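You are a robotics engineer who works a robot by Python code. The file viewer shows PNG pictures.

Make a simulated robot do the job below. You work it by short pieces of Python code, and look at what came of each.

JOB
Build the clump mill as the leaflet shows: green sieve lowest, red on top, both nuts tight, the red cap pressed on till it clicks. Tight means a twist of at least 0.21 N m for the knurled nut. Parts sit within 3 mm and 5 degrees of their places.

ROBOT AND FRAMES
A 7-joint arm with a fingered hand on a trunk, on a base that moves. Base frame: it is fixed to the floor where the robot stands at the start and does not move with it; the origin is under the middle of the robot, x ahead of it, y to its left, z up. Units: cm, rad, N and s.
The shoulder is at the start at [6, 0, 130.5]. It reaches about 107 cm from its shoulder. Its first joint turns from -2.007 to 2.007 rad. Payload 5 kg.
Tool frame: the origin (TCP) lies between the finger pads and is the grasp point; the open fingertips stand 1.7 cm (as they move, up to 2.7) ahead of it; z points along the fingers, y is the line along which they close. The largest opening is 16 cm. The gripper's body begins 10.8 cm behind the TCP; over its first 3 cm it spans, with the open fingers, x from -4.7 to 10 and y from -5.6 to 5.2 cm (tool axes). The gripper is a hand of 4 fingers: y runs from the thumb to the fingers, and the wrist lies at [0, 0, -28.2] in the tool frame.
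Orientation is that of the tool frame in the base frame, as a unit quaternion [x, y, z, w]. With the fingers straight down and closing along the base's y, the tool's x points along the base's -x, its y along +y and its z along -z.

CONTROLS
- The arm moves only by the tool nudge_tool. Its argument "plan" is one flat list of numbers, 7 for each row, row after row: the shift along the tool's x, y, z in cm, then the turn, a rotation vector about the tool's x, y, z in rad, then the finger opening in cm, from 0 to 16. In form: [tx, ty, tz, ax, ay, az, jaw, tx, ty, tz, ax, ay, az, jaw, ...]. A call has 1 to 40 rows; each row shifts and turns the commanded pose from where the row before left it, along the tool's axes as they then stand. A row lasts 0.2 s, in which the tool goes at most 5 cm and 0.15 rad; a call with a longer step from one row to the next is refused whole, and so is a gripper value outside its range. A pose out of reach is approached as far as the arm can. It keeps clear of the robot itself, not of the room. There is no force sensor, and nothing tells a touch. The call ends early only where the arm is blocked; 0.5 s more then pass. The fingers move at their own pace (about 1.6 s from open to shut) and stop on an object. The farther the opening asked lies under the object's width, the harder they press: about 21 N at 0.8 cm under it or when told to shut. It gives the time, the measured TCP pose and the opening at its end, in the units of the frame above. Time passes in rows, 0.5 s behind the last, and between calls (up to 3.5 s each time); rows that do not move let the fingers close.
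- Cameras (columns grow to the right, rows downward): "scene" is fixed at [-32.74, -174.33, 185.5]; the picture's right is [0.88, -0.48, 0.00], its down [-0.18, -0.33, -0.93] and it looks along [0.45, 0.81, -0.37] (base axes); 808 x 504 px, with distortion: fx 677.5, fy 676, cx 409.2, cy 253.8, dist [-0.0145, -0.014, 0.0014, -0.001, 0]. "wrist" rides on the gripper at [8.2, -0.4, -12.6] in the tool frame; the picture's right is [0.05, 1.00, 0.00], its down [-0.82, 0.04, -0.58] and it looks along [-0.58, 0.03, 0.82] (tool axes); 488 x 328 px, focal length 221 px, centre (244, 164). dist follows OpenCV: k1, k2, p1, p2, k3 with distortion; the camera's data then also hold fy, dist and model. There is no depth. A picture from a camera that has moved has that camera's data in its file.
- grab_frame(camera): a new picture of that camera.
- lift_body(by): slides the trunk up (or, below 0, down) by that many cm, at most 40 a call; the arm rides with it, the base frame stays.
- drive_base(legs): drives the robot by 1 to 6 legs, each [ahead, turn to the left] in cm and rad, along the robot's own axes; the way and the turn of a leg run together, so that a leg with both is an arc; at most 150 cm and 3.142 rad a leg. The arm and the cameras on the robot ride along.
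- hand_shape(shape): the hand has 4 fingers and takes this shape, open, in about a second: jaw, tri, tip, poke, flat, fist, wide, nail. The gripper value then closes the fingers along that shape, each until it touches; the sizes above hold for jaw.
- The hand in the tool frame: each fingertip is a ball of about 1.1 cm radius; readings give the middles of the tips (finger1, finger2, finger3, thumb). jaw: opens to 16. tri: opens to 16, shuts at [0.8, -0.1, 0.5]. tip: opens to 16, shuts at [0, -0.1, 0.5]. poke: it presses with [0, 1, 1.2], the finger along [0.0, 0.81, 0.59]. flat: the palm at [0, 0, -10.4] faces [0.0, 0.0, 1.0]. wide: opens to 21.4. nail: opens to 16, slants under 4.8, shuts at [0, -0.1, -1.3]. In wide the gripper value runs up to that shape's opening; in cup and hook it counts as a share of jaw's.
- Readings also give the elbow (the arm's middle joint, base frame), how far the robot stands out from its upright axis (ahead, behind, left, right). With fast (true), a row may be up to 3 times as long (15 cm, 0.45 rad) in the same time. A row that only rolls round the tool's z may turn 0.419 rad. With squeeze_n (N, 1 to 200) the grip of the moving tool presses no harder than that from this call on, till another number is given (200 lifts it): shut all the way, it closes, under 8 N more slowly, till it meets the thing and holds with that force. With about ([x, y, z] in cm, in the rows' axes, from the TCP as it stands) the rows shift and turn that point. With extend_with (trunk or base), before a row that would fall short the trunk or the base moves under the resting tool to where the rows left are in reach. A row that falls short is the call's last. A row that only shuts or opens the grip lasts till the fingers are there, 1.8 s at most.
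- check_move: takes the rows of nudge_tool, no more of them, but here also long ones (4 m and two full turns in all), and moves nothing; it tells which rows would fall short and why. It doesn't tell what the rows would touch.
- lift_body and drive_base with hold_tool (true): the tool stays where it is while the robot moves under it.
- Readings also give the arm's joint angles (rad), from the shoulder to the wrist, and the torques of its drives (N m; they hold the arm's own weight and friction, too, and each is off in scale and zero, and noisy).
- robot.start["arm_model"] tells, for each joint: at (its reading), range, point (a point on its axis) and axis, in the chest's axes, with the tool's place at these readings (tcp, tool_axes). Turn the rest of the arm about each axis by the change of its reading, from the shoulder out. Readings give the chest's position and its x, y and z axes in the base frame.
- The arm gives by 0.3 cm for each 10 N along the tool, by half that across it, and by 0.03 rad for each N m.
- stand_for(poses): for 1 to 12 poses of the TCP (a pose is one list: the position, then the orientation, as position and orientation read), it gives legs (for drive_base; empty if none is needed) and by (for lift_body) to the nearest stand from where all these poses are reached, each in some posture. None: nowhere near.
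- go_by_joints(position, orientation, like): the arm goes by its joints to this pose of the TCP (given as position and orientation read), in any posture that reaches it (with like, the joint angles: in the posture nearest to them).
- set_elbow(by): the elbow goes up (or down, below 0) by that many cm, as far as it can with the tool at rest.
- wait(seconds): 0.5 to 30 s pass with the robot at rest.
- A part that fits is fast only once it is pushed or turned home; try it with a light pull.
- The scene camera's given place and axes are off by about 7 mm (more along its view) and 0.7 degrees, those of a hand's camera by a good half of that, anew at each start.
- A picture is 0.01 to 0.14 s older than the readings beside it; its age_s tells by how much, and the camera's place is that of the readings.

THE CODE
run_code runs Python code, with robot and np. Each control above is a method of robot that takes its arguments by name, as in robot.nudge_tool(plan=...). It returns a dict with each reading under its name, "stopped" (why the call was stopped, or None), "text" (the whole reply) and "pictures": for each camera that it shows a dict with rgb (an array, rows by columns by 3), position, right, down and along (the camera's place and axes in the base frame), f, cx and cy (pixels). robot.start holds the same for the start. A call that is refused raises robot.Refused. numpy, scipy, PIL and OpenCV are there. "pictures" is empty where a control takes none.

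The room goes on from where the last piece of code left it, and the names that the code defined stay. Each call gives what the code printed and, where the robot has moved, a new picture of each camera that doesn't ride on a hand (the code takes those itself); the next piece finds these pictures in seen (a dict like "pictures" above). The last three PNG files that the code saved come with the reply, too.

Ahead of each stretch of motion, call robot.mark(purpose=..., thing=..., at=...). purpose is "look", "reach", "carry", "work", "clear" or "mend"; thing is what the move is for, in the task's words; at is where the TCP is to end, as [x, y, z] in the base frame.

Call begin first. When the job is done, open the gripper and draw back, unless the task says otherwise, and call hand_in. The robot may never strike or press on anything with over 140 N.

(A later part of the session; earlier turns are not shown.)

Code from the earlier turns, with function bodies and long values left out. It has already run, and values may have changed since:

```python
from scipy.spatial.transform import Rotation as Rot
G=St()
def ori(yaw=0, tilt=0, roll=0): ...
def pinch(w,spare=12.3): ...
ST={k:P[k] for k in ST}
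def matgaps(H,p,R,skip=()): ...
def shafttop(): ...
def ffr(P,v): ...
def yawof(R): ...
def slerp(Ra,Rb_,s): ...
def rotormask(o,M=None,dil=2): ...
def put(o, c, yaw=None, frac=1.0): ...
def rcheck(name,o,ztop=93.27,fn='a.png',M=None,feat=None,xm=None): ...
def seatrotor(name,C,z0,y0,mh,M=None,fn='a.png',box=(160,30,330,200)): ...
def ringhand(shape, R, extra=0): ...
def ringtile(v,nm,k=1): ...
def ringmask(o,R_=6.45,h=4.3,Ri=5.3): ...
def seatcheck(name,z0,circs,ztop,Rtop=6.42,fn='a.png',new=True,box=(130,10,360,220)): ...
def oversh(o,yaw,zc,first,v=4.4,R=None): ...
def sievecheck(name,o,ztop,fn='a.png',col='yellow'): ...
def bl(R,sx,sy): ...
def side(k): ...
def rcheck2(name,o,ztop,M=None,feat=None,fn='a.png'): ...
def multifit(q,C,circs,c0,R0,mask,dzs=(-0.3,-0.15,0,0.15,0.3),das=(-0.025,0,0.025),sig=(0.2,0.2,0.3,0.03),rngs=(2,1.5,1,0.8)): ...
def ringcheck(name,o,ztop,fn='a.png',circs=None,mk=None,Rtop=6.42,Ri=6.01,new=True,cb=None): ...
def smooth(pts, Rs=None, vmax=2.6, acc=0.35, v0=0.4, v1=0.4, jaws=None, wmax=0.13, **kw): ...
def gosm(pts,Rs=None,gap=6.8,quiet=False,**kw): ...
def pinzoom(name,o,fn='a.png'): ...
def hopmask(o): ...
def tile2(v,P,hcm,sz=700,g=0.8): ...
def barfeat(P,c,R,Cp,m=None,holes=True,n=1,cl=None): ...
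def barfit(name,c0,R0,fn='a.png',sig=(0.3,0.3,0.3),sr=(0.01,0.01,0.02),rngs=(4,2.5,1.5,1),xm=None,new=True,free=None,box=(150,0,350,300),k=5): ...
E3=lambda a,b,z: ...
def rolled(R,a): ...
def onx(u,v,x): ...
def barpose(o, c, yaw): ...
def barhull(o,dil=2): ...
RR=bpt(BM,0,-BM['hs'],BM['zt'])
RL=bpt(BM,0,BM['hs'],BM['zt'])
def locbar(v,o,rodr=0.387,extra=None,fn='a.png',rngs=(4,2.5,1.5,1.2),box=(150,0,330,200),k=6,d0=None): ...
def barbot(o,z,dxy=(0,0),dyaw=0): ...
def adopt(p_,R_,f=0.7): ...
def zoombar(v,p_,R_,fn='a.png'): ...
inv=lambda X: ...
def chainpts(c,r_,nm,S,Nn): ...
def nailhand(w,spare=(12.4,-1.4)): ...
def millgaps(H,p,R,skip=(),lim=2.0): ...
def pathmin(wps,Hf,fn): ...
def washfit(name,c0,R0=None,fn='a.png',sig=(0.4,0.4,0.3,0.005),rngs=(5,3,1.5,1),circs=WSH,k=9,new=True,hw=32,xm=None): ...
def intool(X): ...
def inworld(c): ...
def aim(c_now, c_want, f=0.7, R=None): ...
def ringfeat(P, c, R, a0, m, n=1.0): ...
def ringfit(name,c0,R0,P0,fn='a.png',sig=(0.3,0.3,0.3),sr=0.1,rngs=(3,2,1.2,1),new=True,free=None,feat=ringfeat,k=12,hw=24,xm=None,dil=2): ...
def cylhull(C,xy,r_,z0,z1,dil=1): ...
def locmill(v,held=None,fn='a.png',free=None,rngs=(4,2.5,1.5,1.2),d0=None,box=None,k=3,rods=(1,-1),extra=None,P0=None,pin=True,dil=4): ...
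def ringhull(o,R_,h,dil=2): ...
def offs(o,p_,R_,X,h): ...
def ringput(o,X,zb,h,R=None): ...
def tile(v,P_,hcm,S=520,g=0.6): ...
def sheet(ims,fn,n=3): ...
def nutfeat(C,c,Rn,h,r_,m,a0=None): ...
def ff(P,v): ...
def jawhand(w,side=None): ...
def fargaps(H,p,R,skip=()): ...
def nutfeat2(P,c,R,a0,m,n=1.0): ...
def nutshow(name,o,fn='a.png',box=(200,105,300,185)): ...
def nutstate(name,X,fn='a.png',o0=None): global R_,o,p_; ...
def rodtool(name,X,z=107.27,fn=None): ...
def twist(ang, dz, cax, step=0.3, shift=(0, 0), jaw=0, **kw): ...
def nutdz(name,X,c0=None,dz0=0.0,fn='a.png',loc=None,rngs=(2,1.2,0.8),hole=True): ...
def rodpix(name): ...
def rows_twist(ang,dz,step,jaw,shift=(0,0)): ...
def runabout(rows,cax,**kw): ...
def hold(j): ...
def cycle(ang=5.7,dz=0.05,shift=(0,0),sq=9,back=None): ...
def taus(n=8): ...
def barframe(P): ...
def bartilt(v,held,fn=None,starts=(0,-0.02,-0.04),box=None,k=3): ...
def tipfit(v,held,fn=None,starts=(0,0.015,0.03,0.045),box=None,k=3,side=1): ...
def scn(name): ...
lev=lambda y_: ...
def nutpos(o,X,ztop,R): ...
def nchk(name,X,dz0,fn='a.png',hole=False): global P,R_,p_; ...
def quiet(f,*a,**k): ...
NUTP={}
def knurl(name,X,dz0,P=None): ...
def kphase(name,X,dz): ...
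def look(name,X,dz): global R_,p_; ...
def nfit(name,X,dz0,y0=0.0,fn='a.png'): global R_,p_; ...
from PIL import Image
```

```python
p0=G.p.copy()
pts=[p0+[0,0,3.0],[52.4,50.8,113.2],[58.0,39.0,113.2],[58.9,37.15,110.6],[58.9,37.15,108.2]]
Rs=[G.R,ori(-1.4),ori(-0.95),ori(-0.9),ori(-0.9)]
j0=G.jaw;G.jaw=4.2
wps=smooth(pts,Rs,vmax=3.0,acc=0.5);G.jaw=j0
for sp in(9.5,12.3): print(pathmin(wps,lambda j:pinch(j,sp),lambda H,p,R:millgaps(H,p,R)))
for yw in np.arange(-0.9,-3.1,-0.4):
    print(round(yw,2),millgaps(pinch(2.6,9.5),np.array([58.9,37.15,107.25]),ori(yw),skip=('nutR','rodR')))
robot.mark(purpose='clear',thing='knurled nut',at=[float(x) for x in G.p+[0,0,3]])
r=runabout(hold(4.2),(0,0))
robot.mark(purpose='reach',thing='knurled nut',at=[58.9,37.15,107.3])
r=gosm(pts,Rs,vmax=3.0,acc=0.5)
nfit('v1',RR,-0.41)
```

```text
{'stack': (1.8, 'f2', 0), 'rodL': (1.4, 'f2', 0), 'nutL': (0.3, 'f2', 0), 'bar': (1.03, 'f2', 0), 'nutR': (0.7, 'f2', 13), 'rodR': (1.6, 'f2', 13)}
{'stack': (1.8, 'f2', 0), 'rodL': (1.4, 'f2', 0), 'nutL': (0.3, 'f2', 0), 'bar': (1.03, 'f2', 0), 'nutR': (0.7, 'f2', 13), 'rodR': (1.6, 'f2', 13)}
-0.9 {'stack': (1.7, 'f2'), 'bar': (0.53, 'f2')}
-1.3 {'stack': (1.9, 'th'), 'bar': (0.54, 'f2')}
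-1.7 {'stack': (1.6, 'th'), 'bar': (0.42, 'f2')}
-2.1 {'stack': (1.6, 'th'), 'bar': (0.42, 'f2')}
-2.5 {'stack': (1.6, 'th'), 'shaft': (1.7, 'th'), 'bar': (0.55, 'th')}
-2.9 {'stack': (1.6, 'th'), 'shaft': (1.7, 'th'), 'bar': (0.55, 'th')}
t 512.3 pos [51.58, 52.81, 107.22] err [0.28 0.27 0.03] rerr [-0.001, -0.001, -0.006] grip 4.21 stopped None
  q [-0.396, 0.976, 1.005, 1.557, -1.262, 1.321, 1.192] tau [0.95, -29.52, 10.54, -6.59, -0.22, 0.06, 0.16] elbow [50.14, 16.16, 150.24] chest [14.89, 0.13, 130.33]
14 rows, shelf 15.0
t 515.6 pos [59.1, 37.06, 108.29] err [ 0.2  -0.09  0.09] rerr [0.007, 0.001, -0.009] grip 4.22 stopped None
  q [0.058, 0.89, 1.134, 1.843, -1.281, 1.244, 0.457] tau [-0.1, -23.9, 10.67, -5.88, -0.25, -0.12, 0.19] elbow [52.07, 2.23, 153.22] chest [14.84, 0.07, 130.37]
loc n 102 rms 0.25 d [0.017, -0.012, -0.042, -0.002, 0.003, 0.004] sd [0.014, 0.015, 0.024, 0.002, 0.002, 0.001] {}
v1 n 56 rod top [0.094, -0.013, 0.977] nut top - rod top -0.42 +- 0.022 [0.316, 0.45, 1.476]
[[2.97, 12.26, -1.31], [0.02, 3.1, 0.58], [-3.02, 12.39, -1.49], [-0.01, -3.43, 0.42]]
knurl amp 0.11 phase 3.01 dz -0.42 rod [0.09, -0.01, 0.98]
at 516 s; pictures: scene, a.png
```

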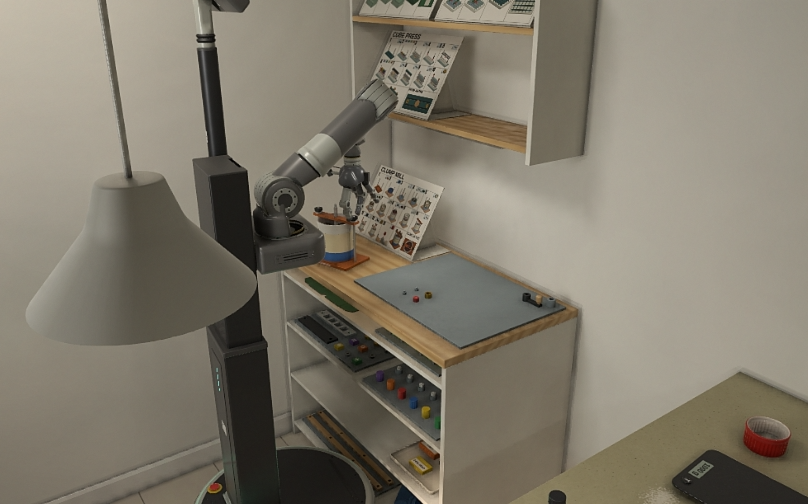

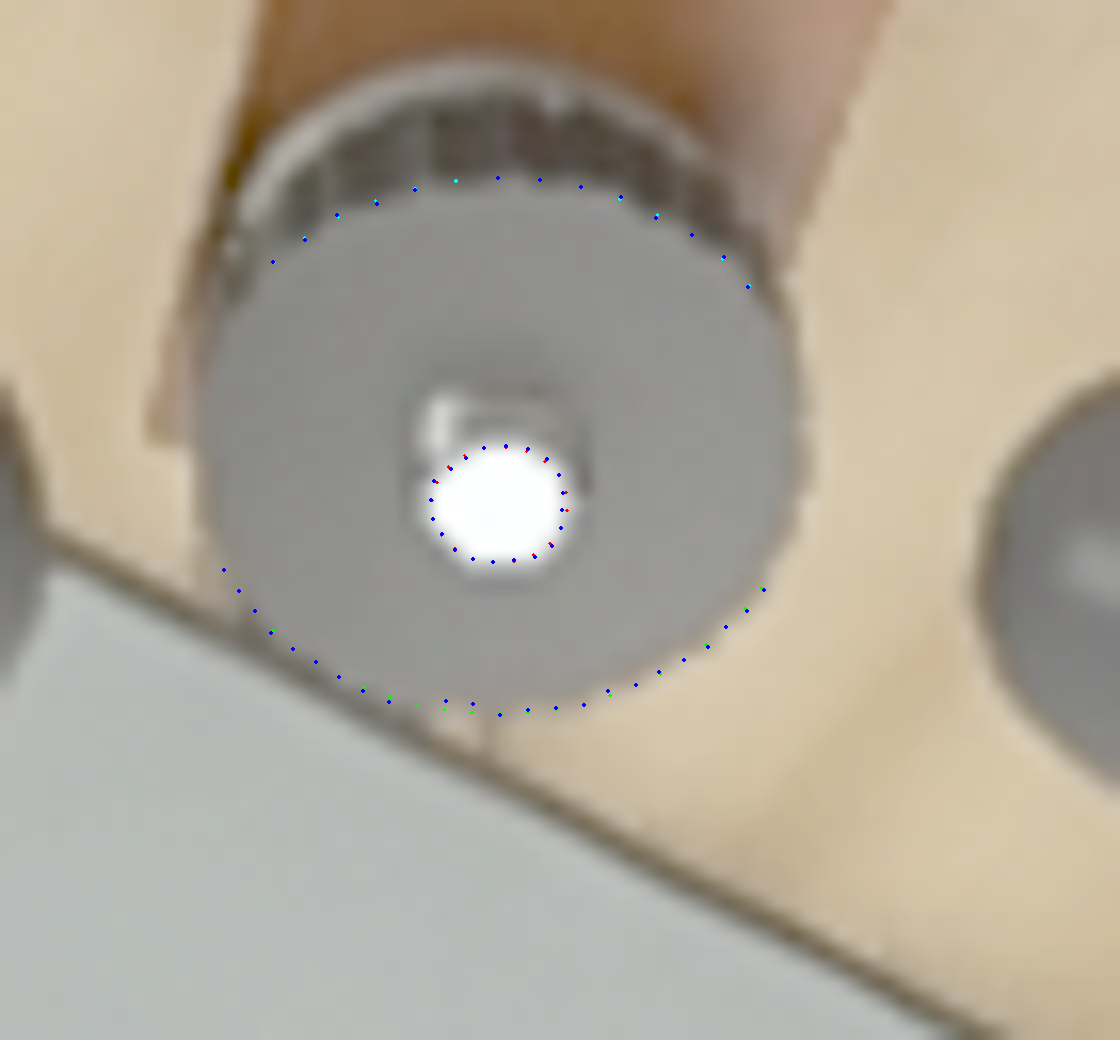

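```python
r=runabout([[0.07,-0.04,0.35,0,0,0,4.1],[0.02,-0.02,0.4,0,0,0,3.9],[0,0,0.25,0,0,0,3.8]],(0,0))
nfit('v2',RR,-0.41,fn=None)
c=NUTP['v2']['c'];print(c)
assert abs(c[0])<0.15 and abs(c[1]-0.05)<0.2 and -0.2<c[2]<0.15
robot.mark(purpose='work',thing='knurled nut',at=[58.9,37.15,107.3])
r=runabout(hold(0),(0,0))
nfit('v3',RR,-0.41,fn='b.png')
r=runabout(rows_twist(0.393,0.0,0.2,0),(0,0.04))
nfit('v4',RR,-0.41)
```

```text
t 516.7 pos [58.94, 37.25, 107.29] err [0.14 0.07 0.09] rerr [0.007, 0.001, -0.009] grip 3.75 stopped None
  q [0.047, 0.902, 1.121, 1.85, -1.29, 1.225, 0.476] tau [1.28, -24.83, 11.35, -6.09, -0.03, 0.04, 0.06] elbow [52.62, 2.28, 153.23] chest [14.83, 0.08, 130.37]
loc n 98 rms 0.28 d [0.025, -0.097, 0.027, -0.002, 0.003, 0.006] sd [0.014, 0.014, 0.023, 0.002, 0.002, 0.001] {}
v2 n 56 rod top [-0.043, 0.05, -0.066] nut top - rod top -0.41 +- 0.02 [0.316, 0.45, 1.476]
[[3.04, 12.47, -1.44], [0.0, 3.02, 0.6], [-2.97, 12.11, -1.16], [-0.01, -3.17, 0.43]]
knurl amp 0.14 phase 1.06 dz -0.41 rod [-0.04, 0.05, -0.07]
[-0.04  0.05 -0.07]
t 518.0 pos [58.93, 37.23, 107.25] err [0.13 0.05 0.05] rerr [0.006, -0.001, -0.013] grip 2.38 stopped None
  q [0.049, 0.902, 1.119, 1.85, -1.29, 1.223, 0.48] tau [1.95, -25.21, 11.55, -6.13, -0.25, -0.28, 0.09] elbow [52.62, 2.28, 153.23] chest [14.84, 0.07, 130.37]
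loc n 100 rms 0.28 d [0.03, -0.105, 0.028, -0.003, 0.004, 0.005] sd [0.013, 0.014, 0.023, 0.002, 0.002, 0.001] {}
v3 n 54 rod top [-0.028, 0.074, -0.113] nut top - rod top -0.433 +- 0.019 [0.325, 0.45, 1.475]
[[2.97, 11.28, -0.56], [0.0, 2.17, 0.53], [-2.98, 11.27, -0.6], [0.08, -2.34, 0.4]]
knurl amp 0.13 phase 1.19 dz -0.433 rod [-0.03, 0.07, -0.11]
t 519.0 pos [58.89, 37.44, 107.34] err [0.1  0.24 0.14] rerr [0.006, -0.005, -0.004] grip 2.38 stopped None
  q [0.03, 0.878, 1.093, 1.848, -1.255, 1.201, 0.859] tau [1.6, -24.43, 8.97, -6.59, -0.52, 0.45, 0.13] elbow [51.75, 2.81, 153.59] chest [14.85, 0.25, 130.25]
loc n 99 rms 0.27 d [-0.141, -0.049, -0.034, -0.002, 0.003, 0.004] sd [0.011, 0.016, 0.021, 0.002, 0.002, 0.001] {}
v4 n 56 rod top [-0.293, 0.092, -0.118] nut top - rod top -0.437 +- 0.019 [0.311, 0.45, 1.474]
[[2.97, 9.52, 0.39], [0.0, 2.17, 0.53], [-2.95, 9.54, 0.37], [0.08, -2.34, 0.4]]
knurl amp 0.22 phase -2.69 dz -0.437 rod [-0.29, 0.09, -0.12]
at 519 s; pictures: scene, b.png, a.png
```

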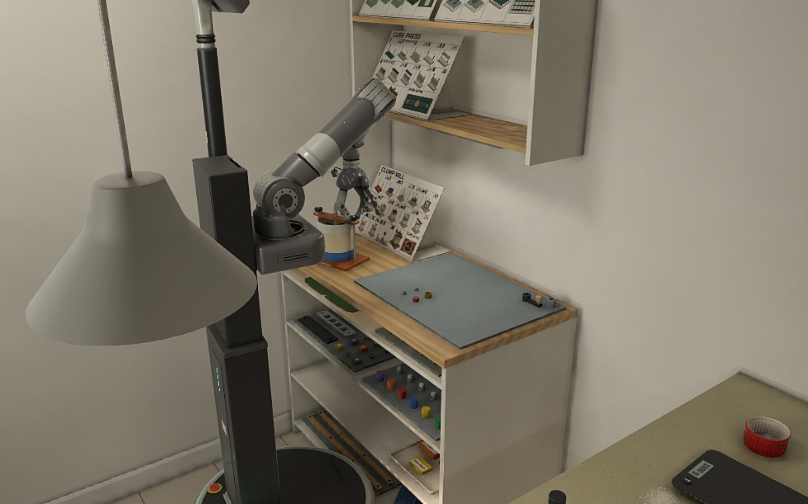

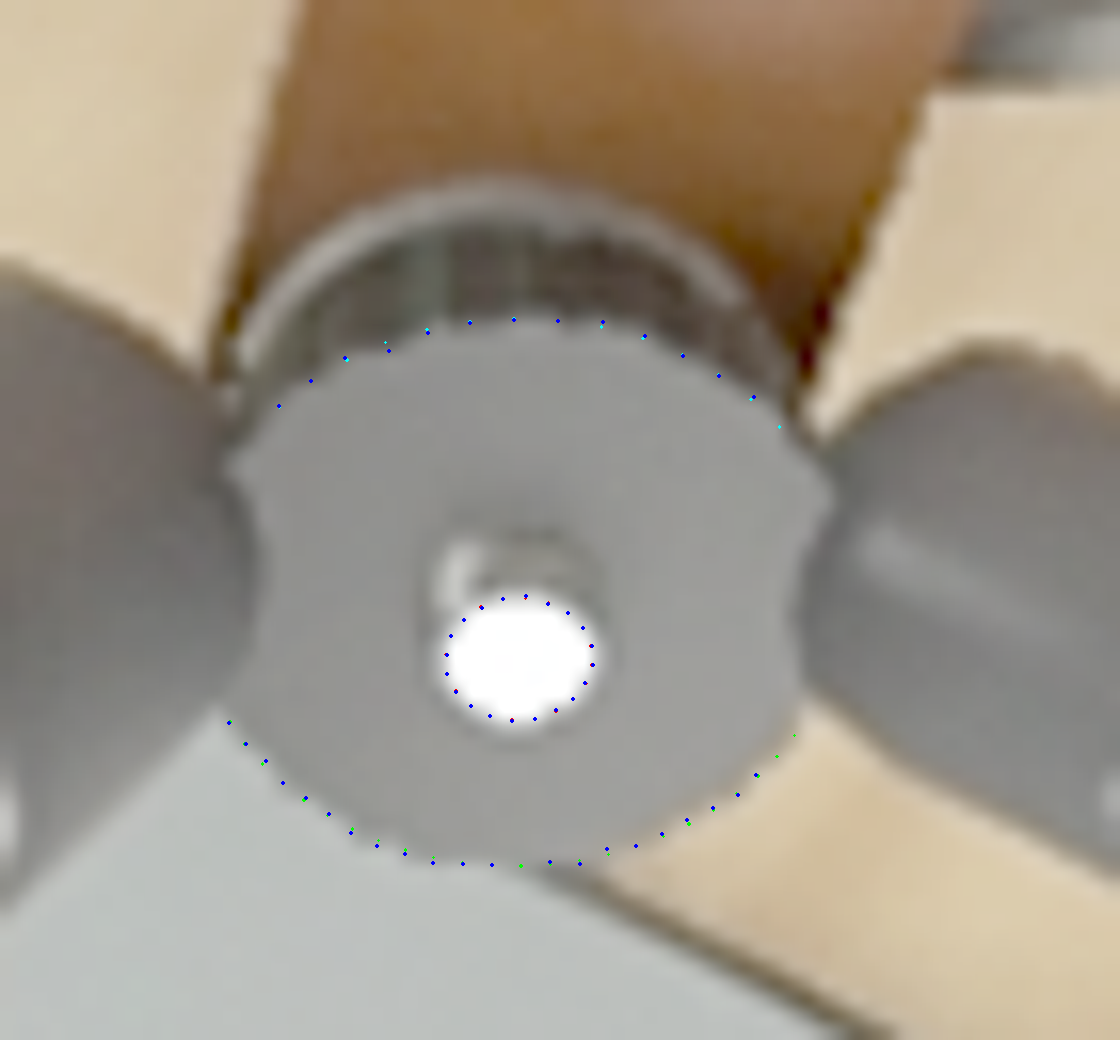

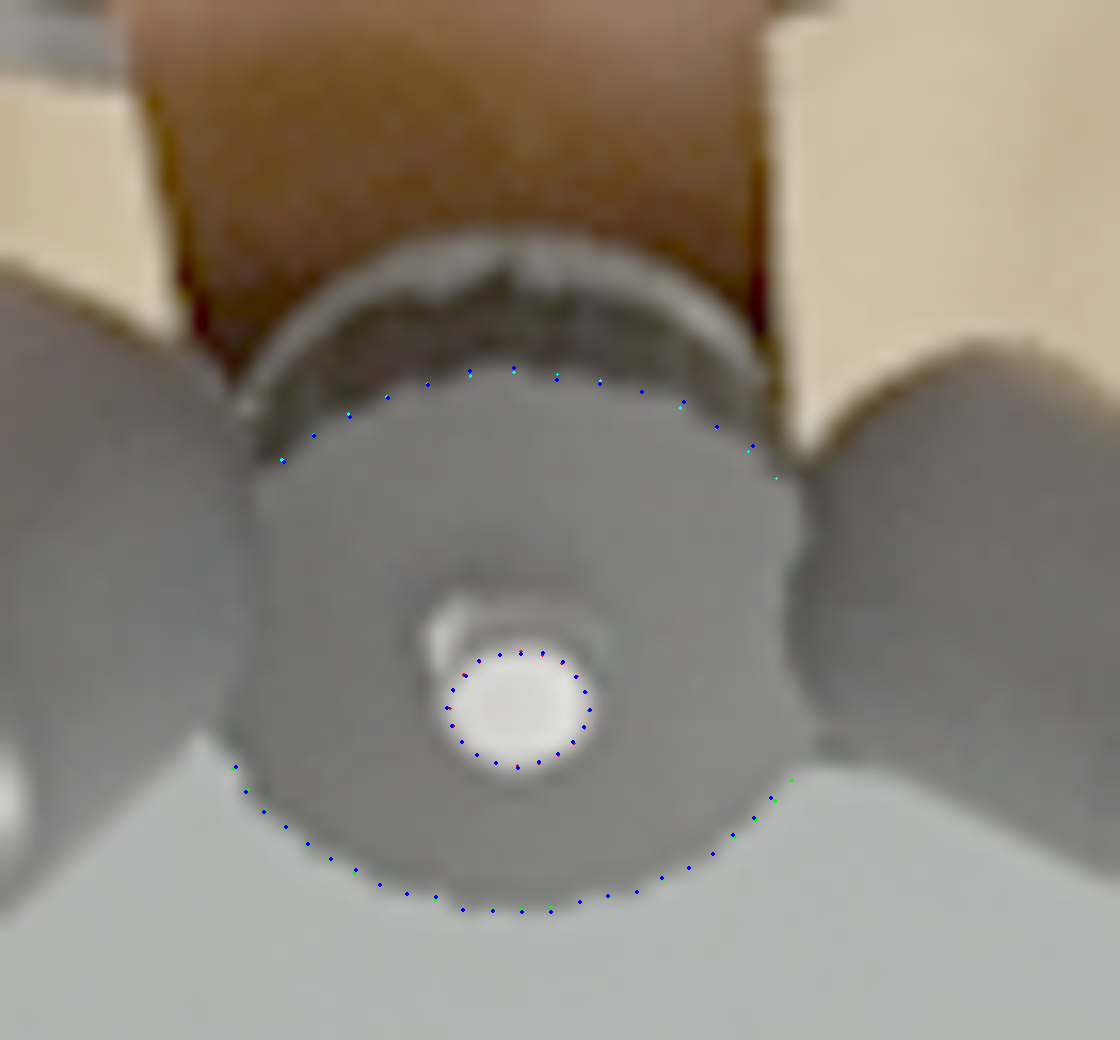

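```python
r=runabout([[0,0,0,0,0,0,3.5]],(0,0))
nfit('v5',RR,-0.42,fn=None)
c=NUTP['v5']['c']
r=runabout([[float(np.clip(c[0]-0.05,-.2,.2)),float(np.clip(c[1]-0.08,-.2,.2)),float(np.clip(c[2],-.1,.1)),0,0,0,3.5]]+hold(0)+hold(0),(0,0))
nfit('v6',RR,-0.42,fn='b.png')
r=runabout([[0,0,0,0,0,0.2,0]],(0,0.0))
nfit('v7',RR,-0.42)
```

```text
t 520.5 pos [58.99, 37.19, 107.22] err [ 0.2  -0.01  0.02] rerr [0.005, -0.004, -0.008] grip 3.46 stopped None
  q [0.031, 0.876, 1.091, 1.848, -1.253, 1.201, 0.859] tau [0.86, -24.89, 10.87, -6.35, -0.07, -0.02, 0.07] elbow [51.76, 2.38, 153.7] chest [14.89, 0.01, 130.37]
loc n 98 rms 0.3 d [-0.006, 0.059, 0.055, -0.001, 0.003, 0.004] sd [0.011, 0.016, 0.022, 0.002, 0.002, 0.001] {}
v5 n 58 rod top [-0.051, 0.058, -0.102] nut top - rod top -0.423 +- 0.019 [0.305, 0.45, 1.473]
[[2.99, 12.11, -1.2], [0.0, 2.75, 0.7], [-2.99, 12.16, -1.04], [0.03, -3.0, 0.37]]
knurl amp 0.27 phase -2.66 dz -0.423 rod [-0.05, 0.06, -0.1]
t 522.2 pos [58.96, 37.19, 107.25] err [ 0.16  0.1  -0.05] rerr [0.005, -0.004, -0.007] grip 2.63 stopped None
  q [0.033, 0.874, 1.093, 1.852, -1.253, 1.199, 0.86] tau [0.99, -25.5, 10.64, -5.67, 0.06, 0.43, 0.1] elbow [51.76, 2.38, 153.7] chest [14.9, 0.04, 130.37]
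loc n 101 rms 0.26 d [-0.009, 0.066, 0.053, -0.001, 0.004, 0.003] sd [0.012, 0.015, 0.021, 0.002, 0.002, 0.001] {}
v6 n 55 rod top [-0.07, 0.091, -0.076] nut top - rod top -0.439 +- 0.019 [0.311, 0.45, 1.478]
[[3.02, 10.42, 0.02], [0.08, 2.15, 0.56], [-3.03, 10.64, -0.03], [0.0, -2.39, 0.27]]
knurl amp 0.2 phase -2.71 dz -0.439 rod [-0.07, 0.09, -0.08]
t 522.9 pos [59.13, 37.21, 107.37] err [0.33 0.12 0.07] rerr [-0.003, -0.003, -0.006] grip 2.61 stopped None
  q [0.024, 0.871, 1.082, 1.847, -1.248, 1.203, 1.051] tau [1.31, -25.25, 11.71, -5.82, 0.24, 0.15, 0.31] elbow [51.55, 3.0, 154.07] chest [14.84, 0.05, 130.34]
loc n 97 rms 0.39 d [-0.039, -0.036, -0.075, 0.0, 0.0, 0.001] sd [0.012, 0.016, 0.023, 0.002, 0.002, 0.002] {}
v7 n 54 rod top [0.02, 0.085, -0.042] nut top - rod top -0.433 +- 0.019 [0.301, 0.45, 1.474]
[[3.03, 10.33, 0.19], [0.08, 2.15, 0.56], [-3.02, 9.49, 0.43], [0.0, -2.39, 0.27]]
knurl amp 0.27 phase 2.29 dz -0.433 rod [0.02, 0.08, -0.04]
at 523 s; pictures: scene, b.png, a.png
```

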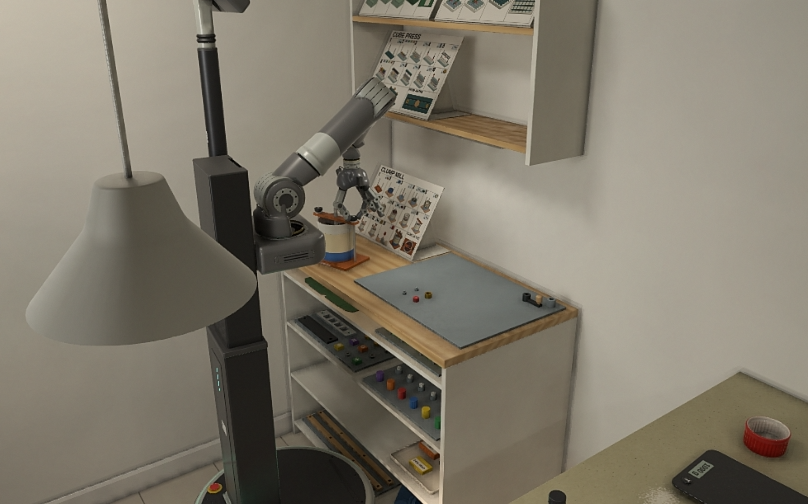

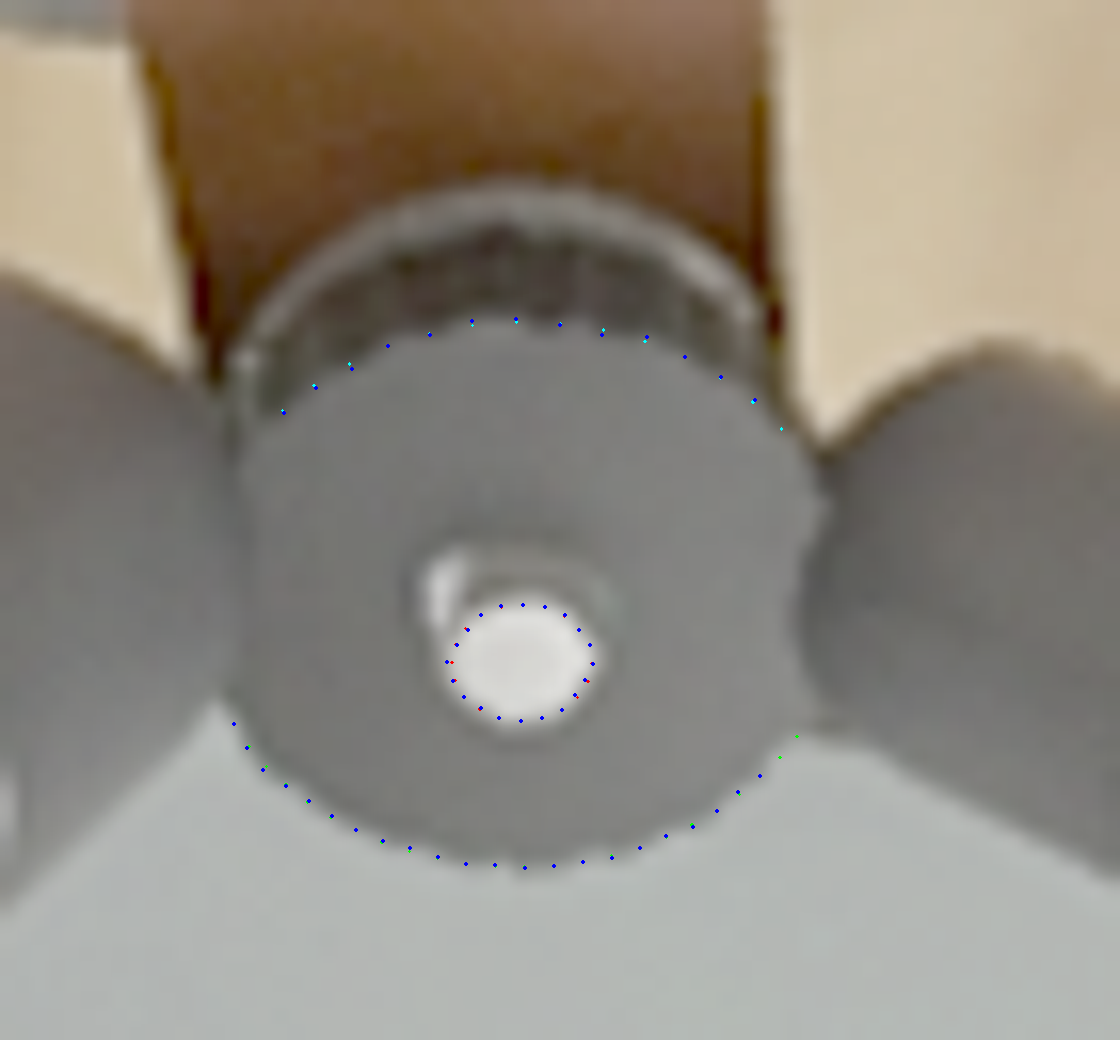

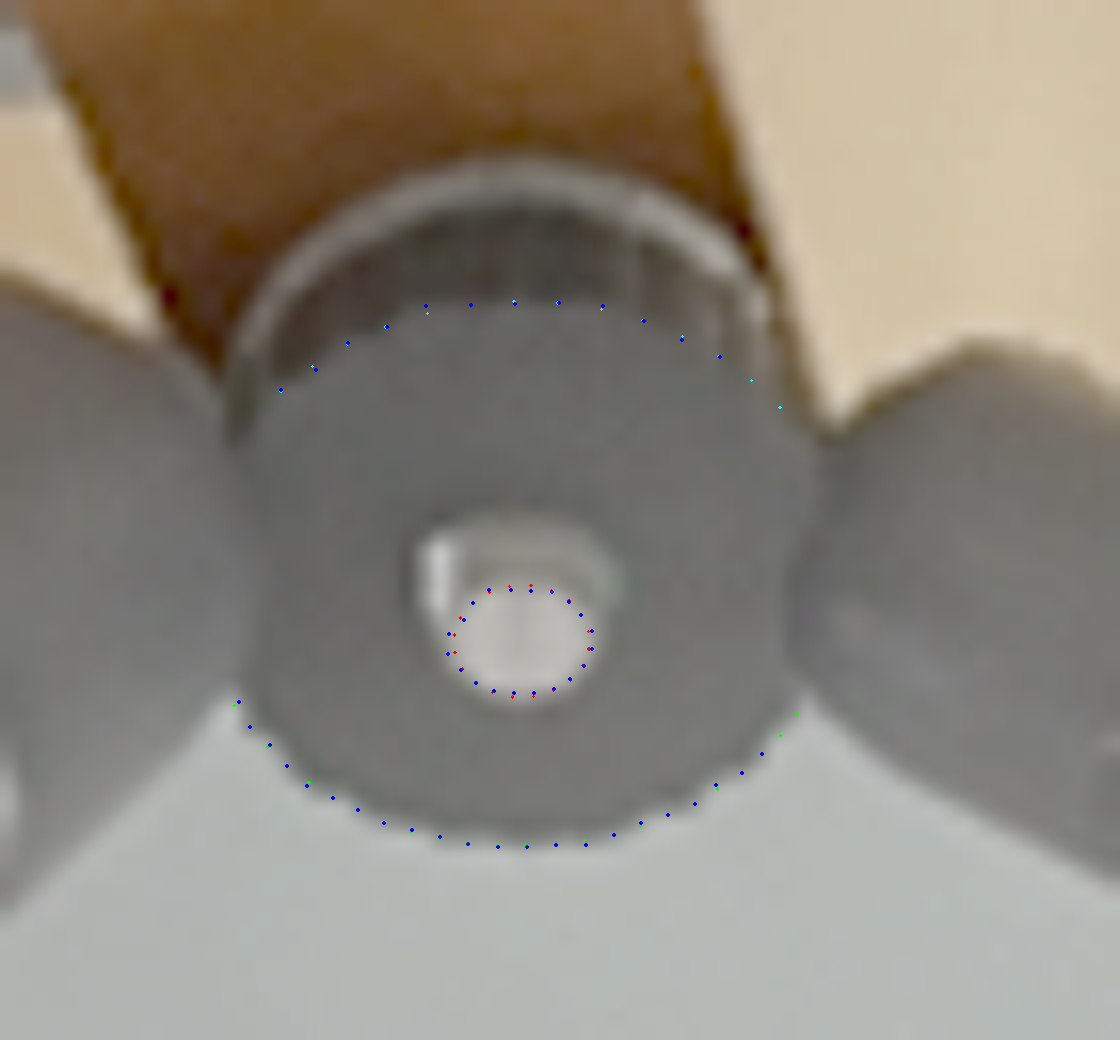

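```python
BU=np.array([68.06,-1.14,90.32])
for yw in(0.2,0,-0.3,-0.6):
    print(yw,matgaps(pinch(3.6),np.array([68.06,-1.14,90.8]),ori(yw)))
```

```text
0.2 {'wash2': (0.6, 'f2'), 'bush': (0.5, 'f2'), 'mat': (0.4, 'f2')}
0 {'wash2': (0.7, 'f2'), 'bush': (0.5, 'f2'), 'mat': (0.4, 'f2')}
-0.3 {'wash2': (1.2, 'f2'), 'bush': (0.5, 'f2'), 'mat': (0.4, 'f2')}
-0.6 {'bush': (0.5, 'f2'), 'cap': (1.7, 'th'), 'mat': (0.4, 'f2')}
at 523 s; pictures: none, as the robot has not moved
```

```python
robot.mark(purpose='clear',thing='knurled nut',at=[float(x) for x in G.p+[0,0,3]])
r=runabout(hold(4.1),(0,0))
p0=G.p.copy()
pts=[p0+[0,0,3.0],[61.0,29,111.0],[66.8,5.0,101.0],[67.9,-1.1,95.0],[67.9,-1.1,92.5]]
Rs=[G.R,ori(-1.3),ori(-0.6),ori(-0.45),ori(-0.45)]
wps=smooth(pts,Rs,vmax=4.0,acc=0.55)
print(pathmin(wps,lambda j:pinch(j),lambda H,p,R:millgaps(H,p,R)),pathmin(wps,lambda j:pinch(j),lambda H,p,R:matgaps(H,p,R)))
robot.mark(purpose='reach',thing='brass bush',at=[68.06,-1.14,90.8])
r=gosm(pts,Rs,vmax=4.0,acc=0.55)
UP=Rot.from_rotvec([np.pi,0,0])
Rt=Rot.from_quat(G.last['orientation']).inv()
ob=ringfit('w1',intool(BU),Rt,dict(R=1.2,r=0.72,h=1.62),sig=(.3,.3,.15),sr=0.01,free=dict(R=.03,r=.04,h=.1))
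print(inworld(ob['c']))
Image.fromarray(np.array(G.pics['w1']['rgb']).astype(np.uint8)).resize((1464,984),Image.LANCZOS).save('b.png')
```

```text
t 524.4 pos [59.03, 37.1, 107.42] err [0.23 0.01 0.12] rerr [0.002, -0.004, -0.008] grip 4.09 stopped None
  q [0.024, 0.869, 1.082, 1.847, -1.246, 1.201, 1.054] tau [1.45, -23.97, 11.07, -7.04, -0.09, 0.08, -0.01] elbow [51.55, 3.0, 154.07] chest [14.81, 0.01, 130.34]
{'rodR': (1.5, 'f2', 0), 'nutR': (0.4, 'f2', 0), 'bar': (1.16, 'f2', 0)} {'bush': (1.3, 'f2', 19)}
20 rows, shelf 13.0
t 528.9 pos [67.59, -1.22, 92.38] err [-0.31 -0.12 -0.12] rerr [0.005, -0.005, -0.012] grip 4.09 stopped None
  q [0.796, 1.059, 0.913, 2.033, -1.536, 0.927, -0.403] tau [0.25, -24.47, 9.96, -2.87, -0.17, -0.04, 0.11] elbow [47.48, -22.49, 147.27] chest [14.87, -0.01, 130.3]
w1 n 72 rms 0.09 c [-0.4, 0.195, 2.101] axis [-0.003, 0.005, -1.0] sd [0.08, 0.009, 0.132] [0.008, 0.009] {'R': 1.18, 'r': 0.745, 'h': 1.532}
[68.05 -1.21 90.28]
at 529 s; pictures: scene, a.png, b.png
```

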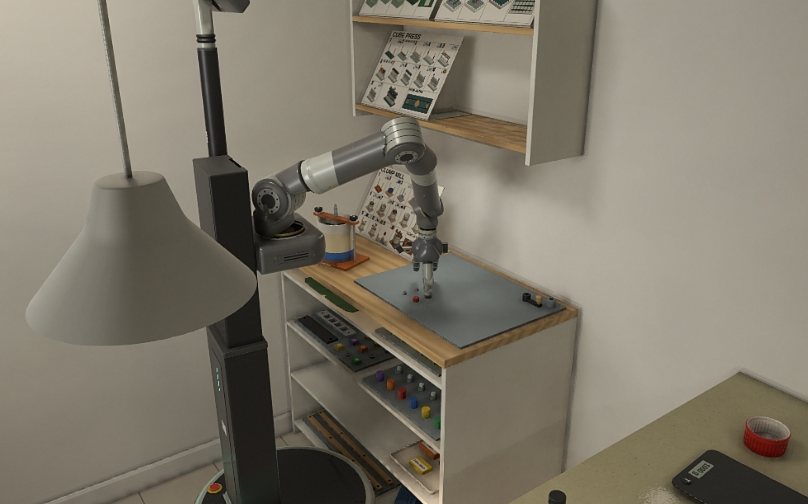

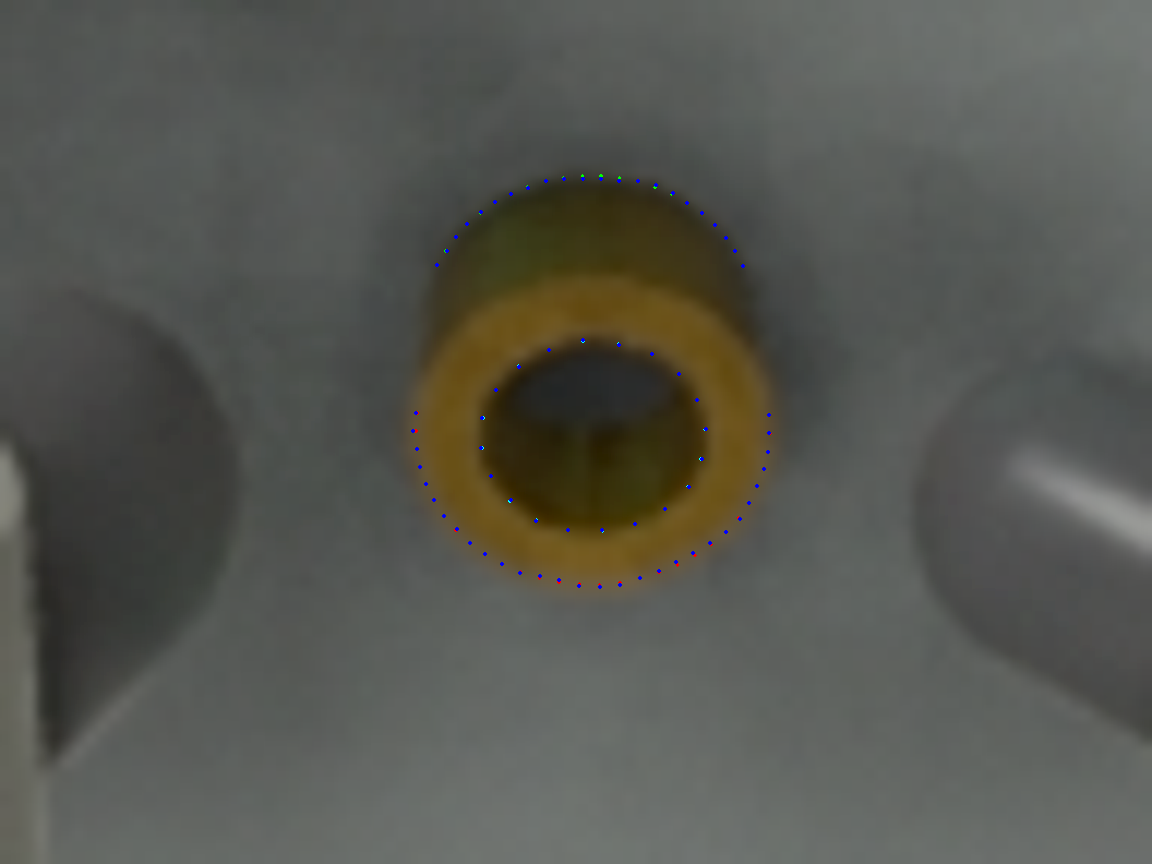

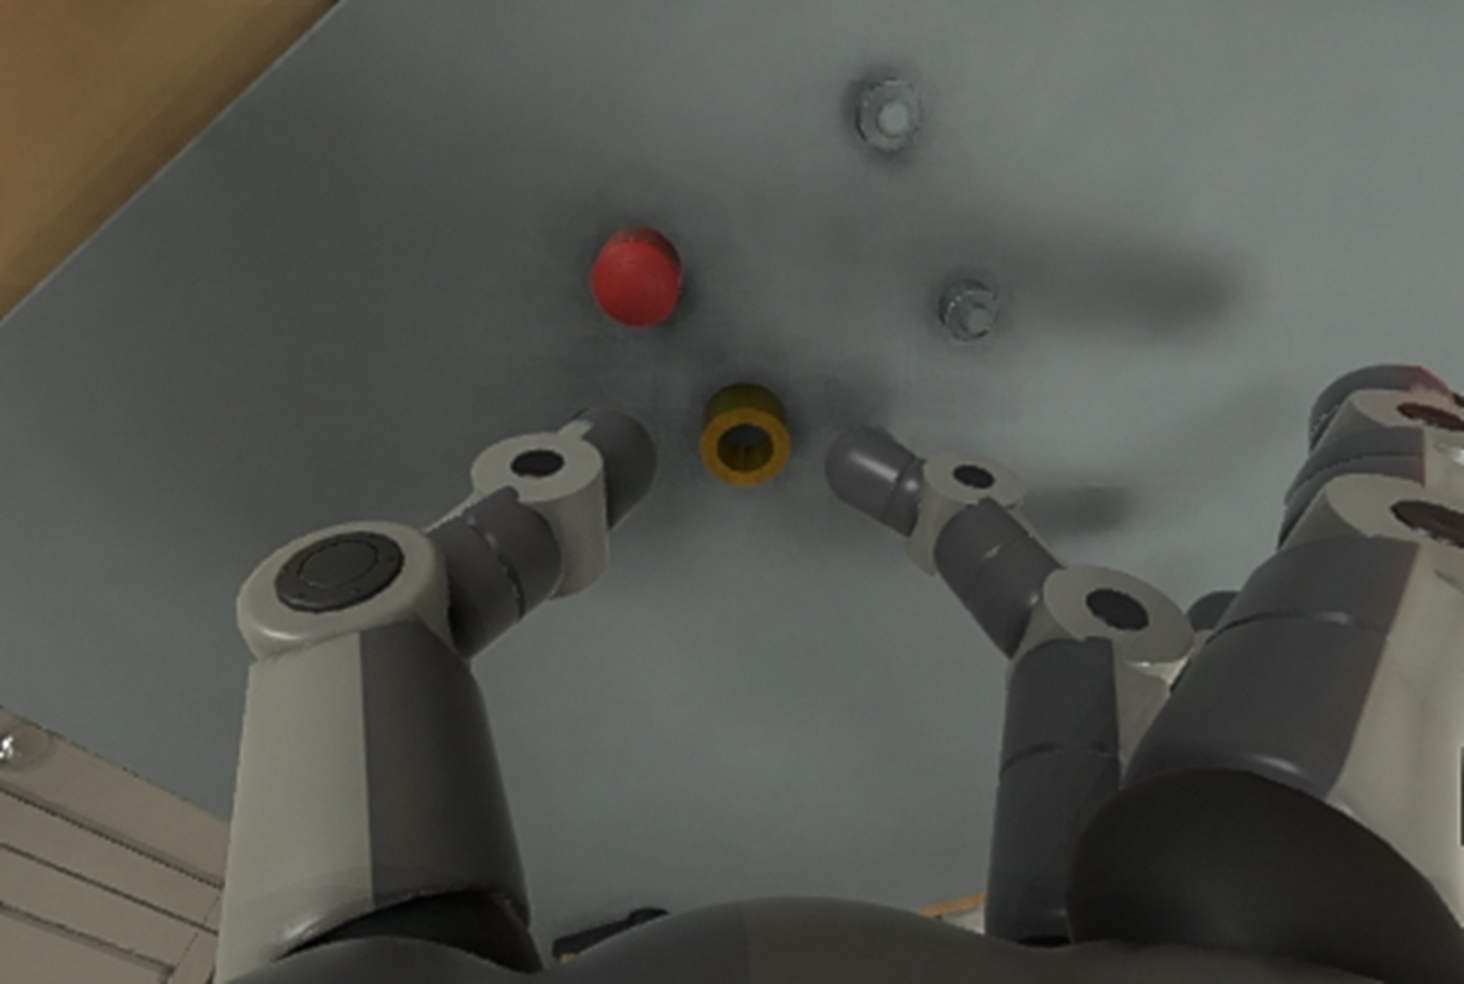

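```python
G.pics['w1']['last']=dict(G.last)
r=runabout([[-0.25,0.13,0.5,0,0,0,3.9],[-0.15,0.07,0.6,0,0,0,3.6],[0,0,0.4,0,0,0,3.4],[0,0,0.2,0,0,0,3.3]],(0,0))
Rt=Rot.from_quat(G.last['orientation']).inv()
ob=ringfit('w2',np.array([0,0,0.4]),Rt,dict(R=1.19,r=0.745,h=1.55),sig=(.2,.2,.1),sr=0.01,free=dict(R=.02,r=.03,h=.08))
print(inworld(ob['c']),G.pics['w2']['tips'])
```

```text
t 530.2 pos [68.21, -1.08, 90.85] err [-0.14  0.01  0.05] rerr [0.003, -0.005, -0.014] grip 3.18 stopped None
  q [0.771, 1.091, 0.881, 2.005, -1.553, 0.911, -0.391] tau [0.57, -24.08, 10.13, -2.4, -0.14, 0.01, 0.13] elbow [48.32, -22.59, 145.84] chest [14.87, 0.01, 130.31]
w2 n 72 rms 0.05 c [0.083, -0.048, 0.429] axis [-0.005, 0.005, -1.0] sd [0.056, 0.007, 0.086] [0.008, 0.009] {'R': 1.187, 'r': 0.746, 'h': 1.491}
[68.12 -1.08 90.42] [[3.02, 12.54, -1.52], [0.03, 2.52, 0.62], [-3.01, 12.48, -1.49], [-0.01, -2.86, 0.37]]
at 530 s; pictures: scene, a.png
```

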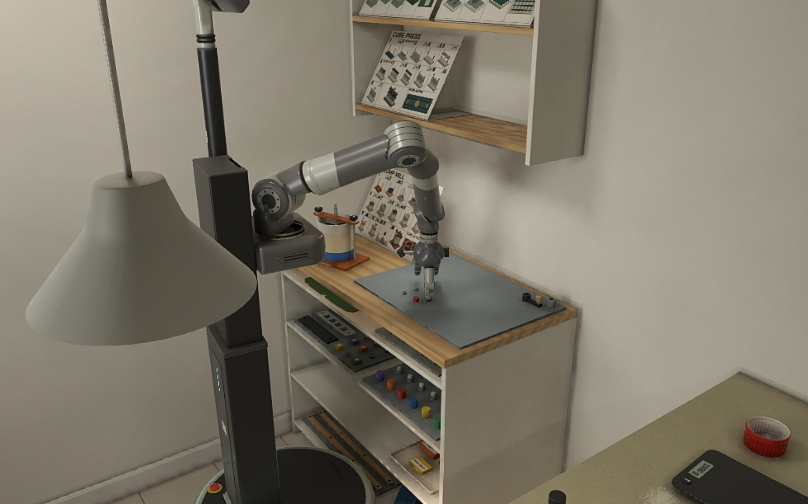

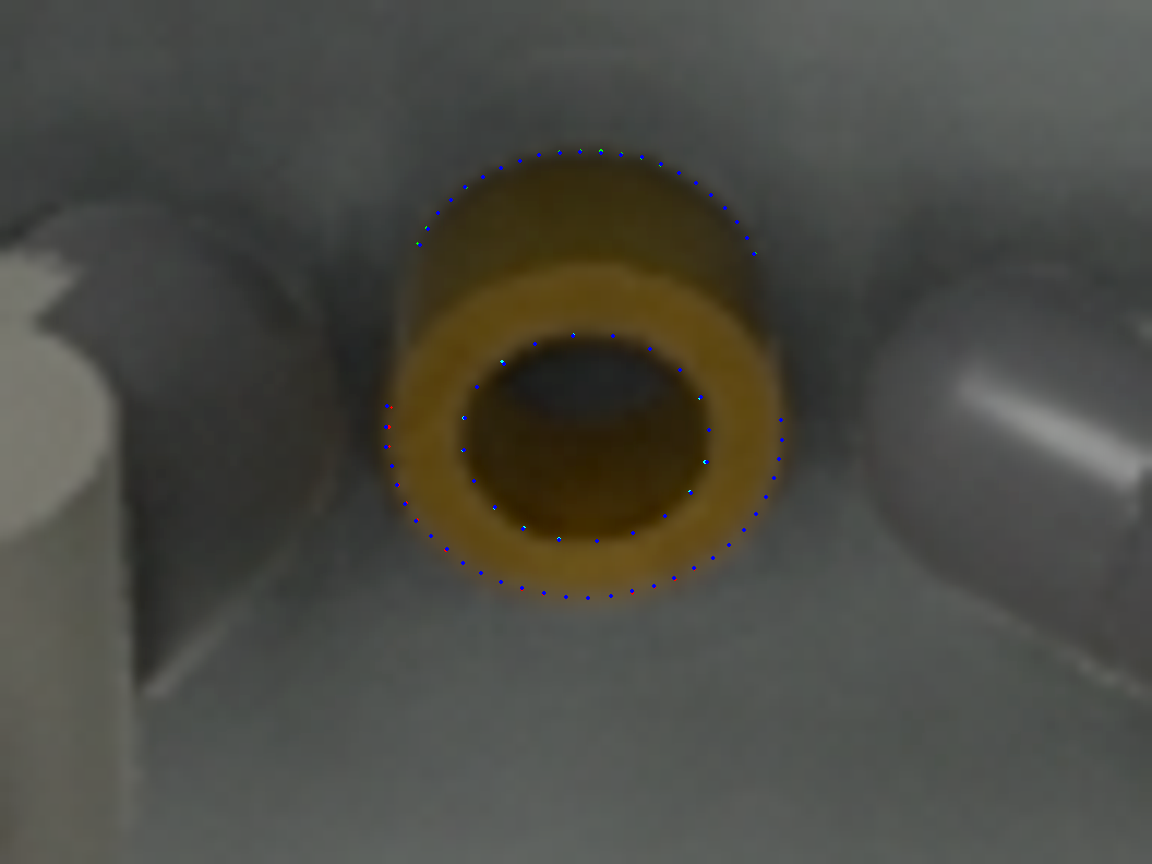

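```python
r=runabout([[0.06,-0.02,0.1,0,0,0,3.0]]+hold(0),(0,0),squeeze_n=6)
robot.mark(purpose='carry',thing='brass bush',at=[55.22,44.88,107.3])
r=runabout([[0,0,-0.4,0,0,0,0],[0,0,-0.8,0,0,0,0],[0,0,-0.8,0,0,0,0]],(0,0))
Rt=Rot.from_quat(G.last['orientation']).inv()
BP=dict(R=1.19,r=0.746,h=1.5)
ob=ringfit('w3',np.array([0,0,0.35]),Rt,BP,sig=(.2,.2,.15),sr=0.1)
print(inworld(ob['c']),G.pics['w3']['tips'])
```

```text
t 531.7 pos [68.16, -1.22, 90.79] err [-0.12 -0.13  0.09] rerr [0.002, -0.002, -0.012] grip 1.94 stopped None
  q [0.771, 1.089, 0.88, 2.009, -1.555, 0.911, -0.389] tau [-0.16, -23.5, 10.94, -2.87, 0.05, -0.24, 0.12] elbow [48.36, -22.21, 146.13] chest [14.85, -0.01, 130.3]
t 532.8 pos [67.95, -1.2, 92.63] err [-0.33 -0.11 -0.07] rerr [0.005, -0.007, -0.012] grip 1.95 stopped None
  q [0.791, 1.052, 0.909, 2.025, -1.517, 0.925, -0.417] tau [0.78, -24.8, 10.05, -3.68, 0.16, 0.13, 0.02] elbow [47.79, -22.39, 147.39] chest [14.88, 0.01, 130.3]
w3 n 56 rms 0.17 c [-0.034, -0.014, 0.506] axis [0.026, 0.015, -1.0] sd [0.032, 0.01, 0.048] [0.013, 0.012] {}
[67.98 -1.23 92.12] [[2.97, 9.52, 0.38], [-0.03, 1.93, 0.65], [-3.04, 9.48, 0.45], [0.0, -2.29, 0.36]]
at 533 s; pictures: scene, a.png
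```

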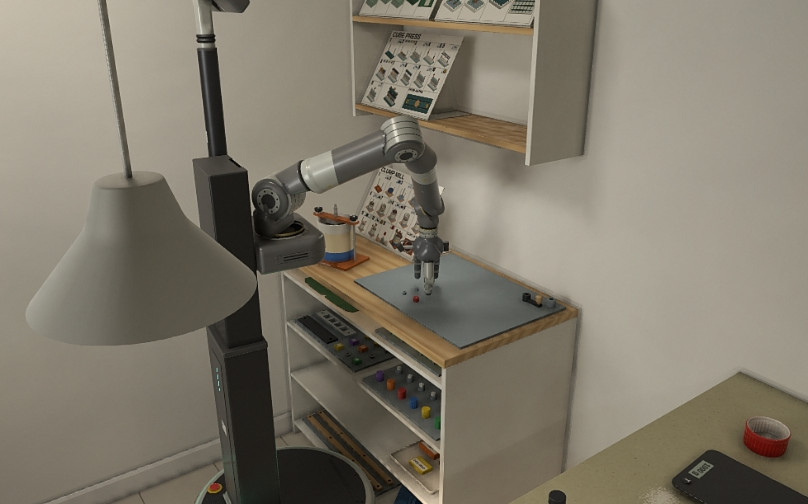

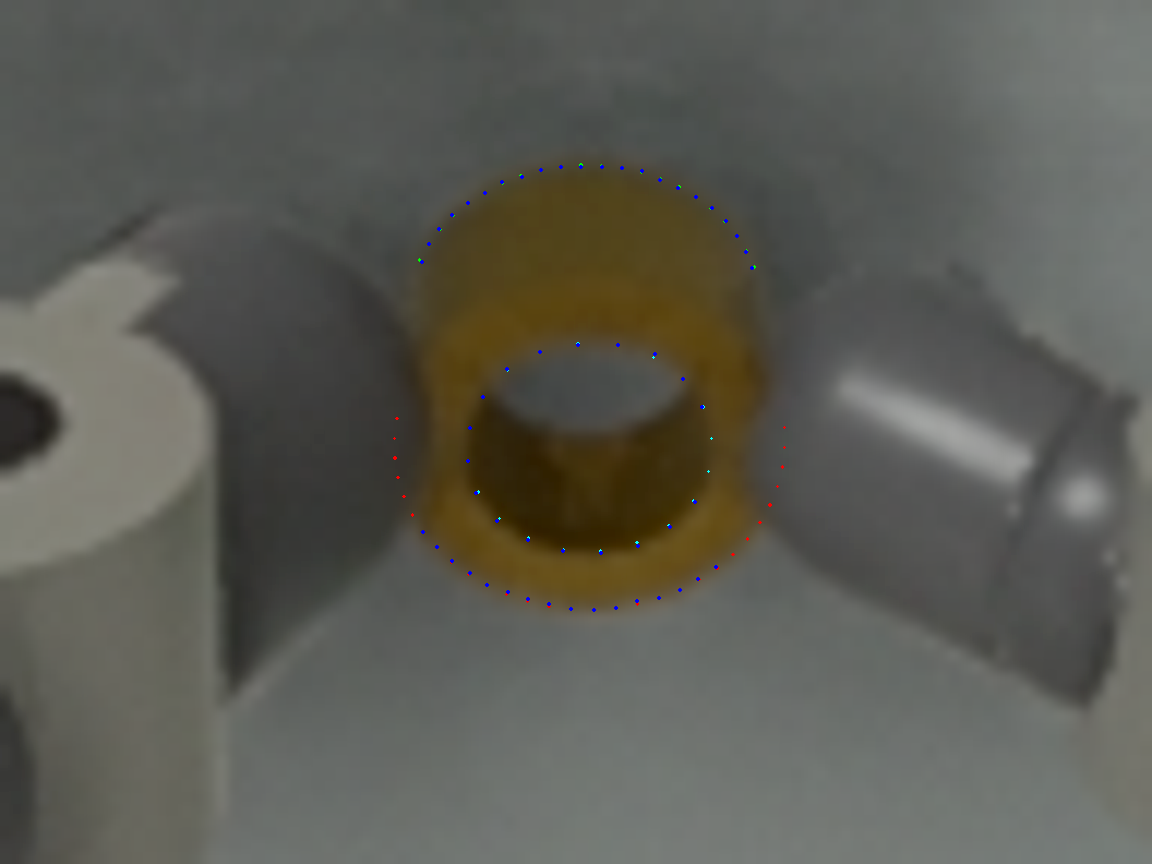

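```python
SC=np.array(ST['c'][:2])
p0=G.p.copy()
pts=[p0+[0,0.3,4.0],[65.5,10,106.0],[58.0,34,114.2],[55.1,43.6,114.0],[55.0,44.85,112.8]]
Rs=[G.R,ori(-0.65),ori(-1.05),ori(-1.125),ori(-1.125)]
wps=smooth(pts,Rs,vmax=3.8,acc=0.5)
print(pathmin(wps,lambda j:pinch(2.0,9.5),lambda H,p,R:millgaps(H,p,R,lim=4)))
r=gosm(pts,Rs,vmax=3.8,acc=0.5)
ob=ringfit('w4',ob['c'],ob['R'],BP,sig=(.1,.1,.1),sr=0.05)
p_,R_=locmill('w4',ringhull(ob,1.2,1.5),fn='b.png')
offs(ob,p_,R_,np.array([*SC,109.94]),1.5)
print(ST)
```

```text
{'shaft': (1.4, 'f2', 21)}
22 rows, shelf 13.1
t 537.6 pos [55.18, 44.84, 112.78] err [ 0.18 -0.01 -0.02] rerr [0.006, -0.002, -0.008] grip 1.95 stopped None
  q [-0.145, 0.845, 1.121, 1.7, -1.213, 1.351, 0.693] tau [1.06, -26.85, 11.32, -7.39, -0.09, -0.1, 0.24] elbow [50.34, 8.14, 154.66] chest [14.9, 0.09, 130.32]
w4 n 54 rms 0.17 c [-0.003, -0.01, 0.403] axis [0.017, -0.001, -1.0] sd [0.03, 0.011, 0.044] [0.014, 0.012] {}
loc n 143 rms 0.27 d [-0.087, -0.132, 0.066, -0.001, 0.001, -0.002] sd [0.013, 0.017, 0.017, 0.002, 0.001, 0.001] {}
hole-rod in tool axes [0.035, -0.059, -0.968] axis [-0.011, 0.012, 1.0] p-G.p [0.139, 0.057, 0.011]
{'c': array([55.22, 44.88]), 'lean': array([0., 0.]), 'sy': 2.002, 'top': 109.93988910673411}
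at 538 s; pictures: scene, a.png, b.png
```

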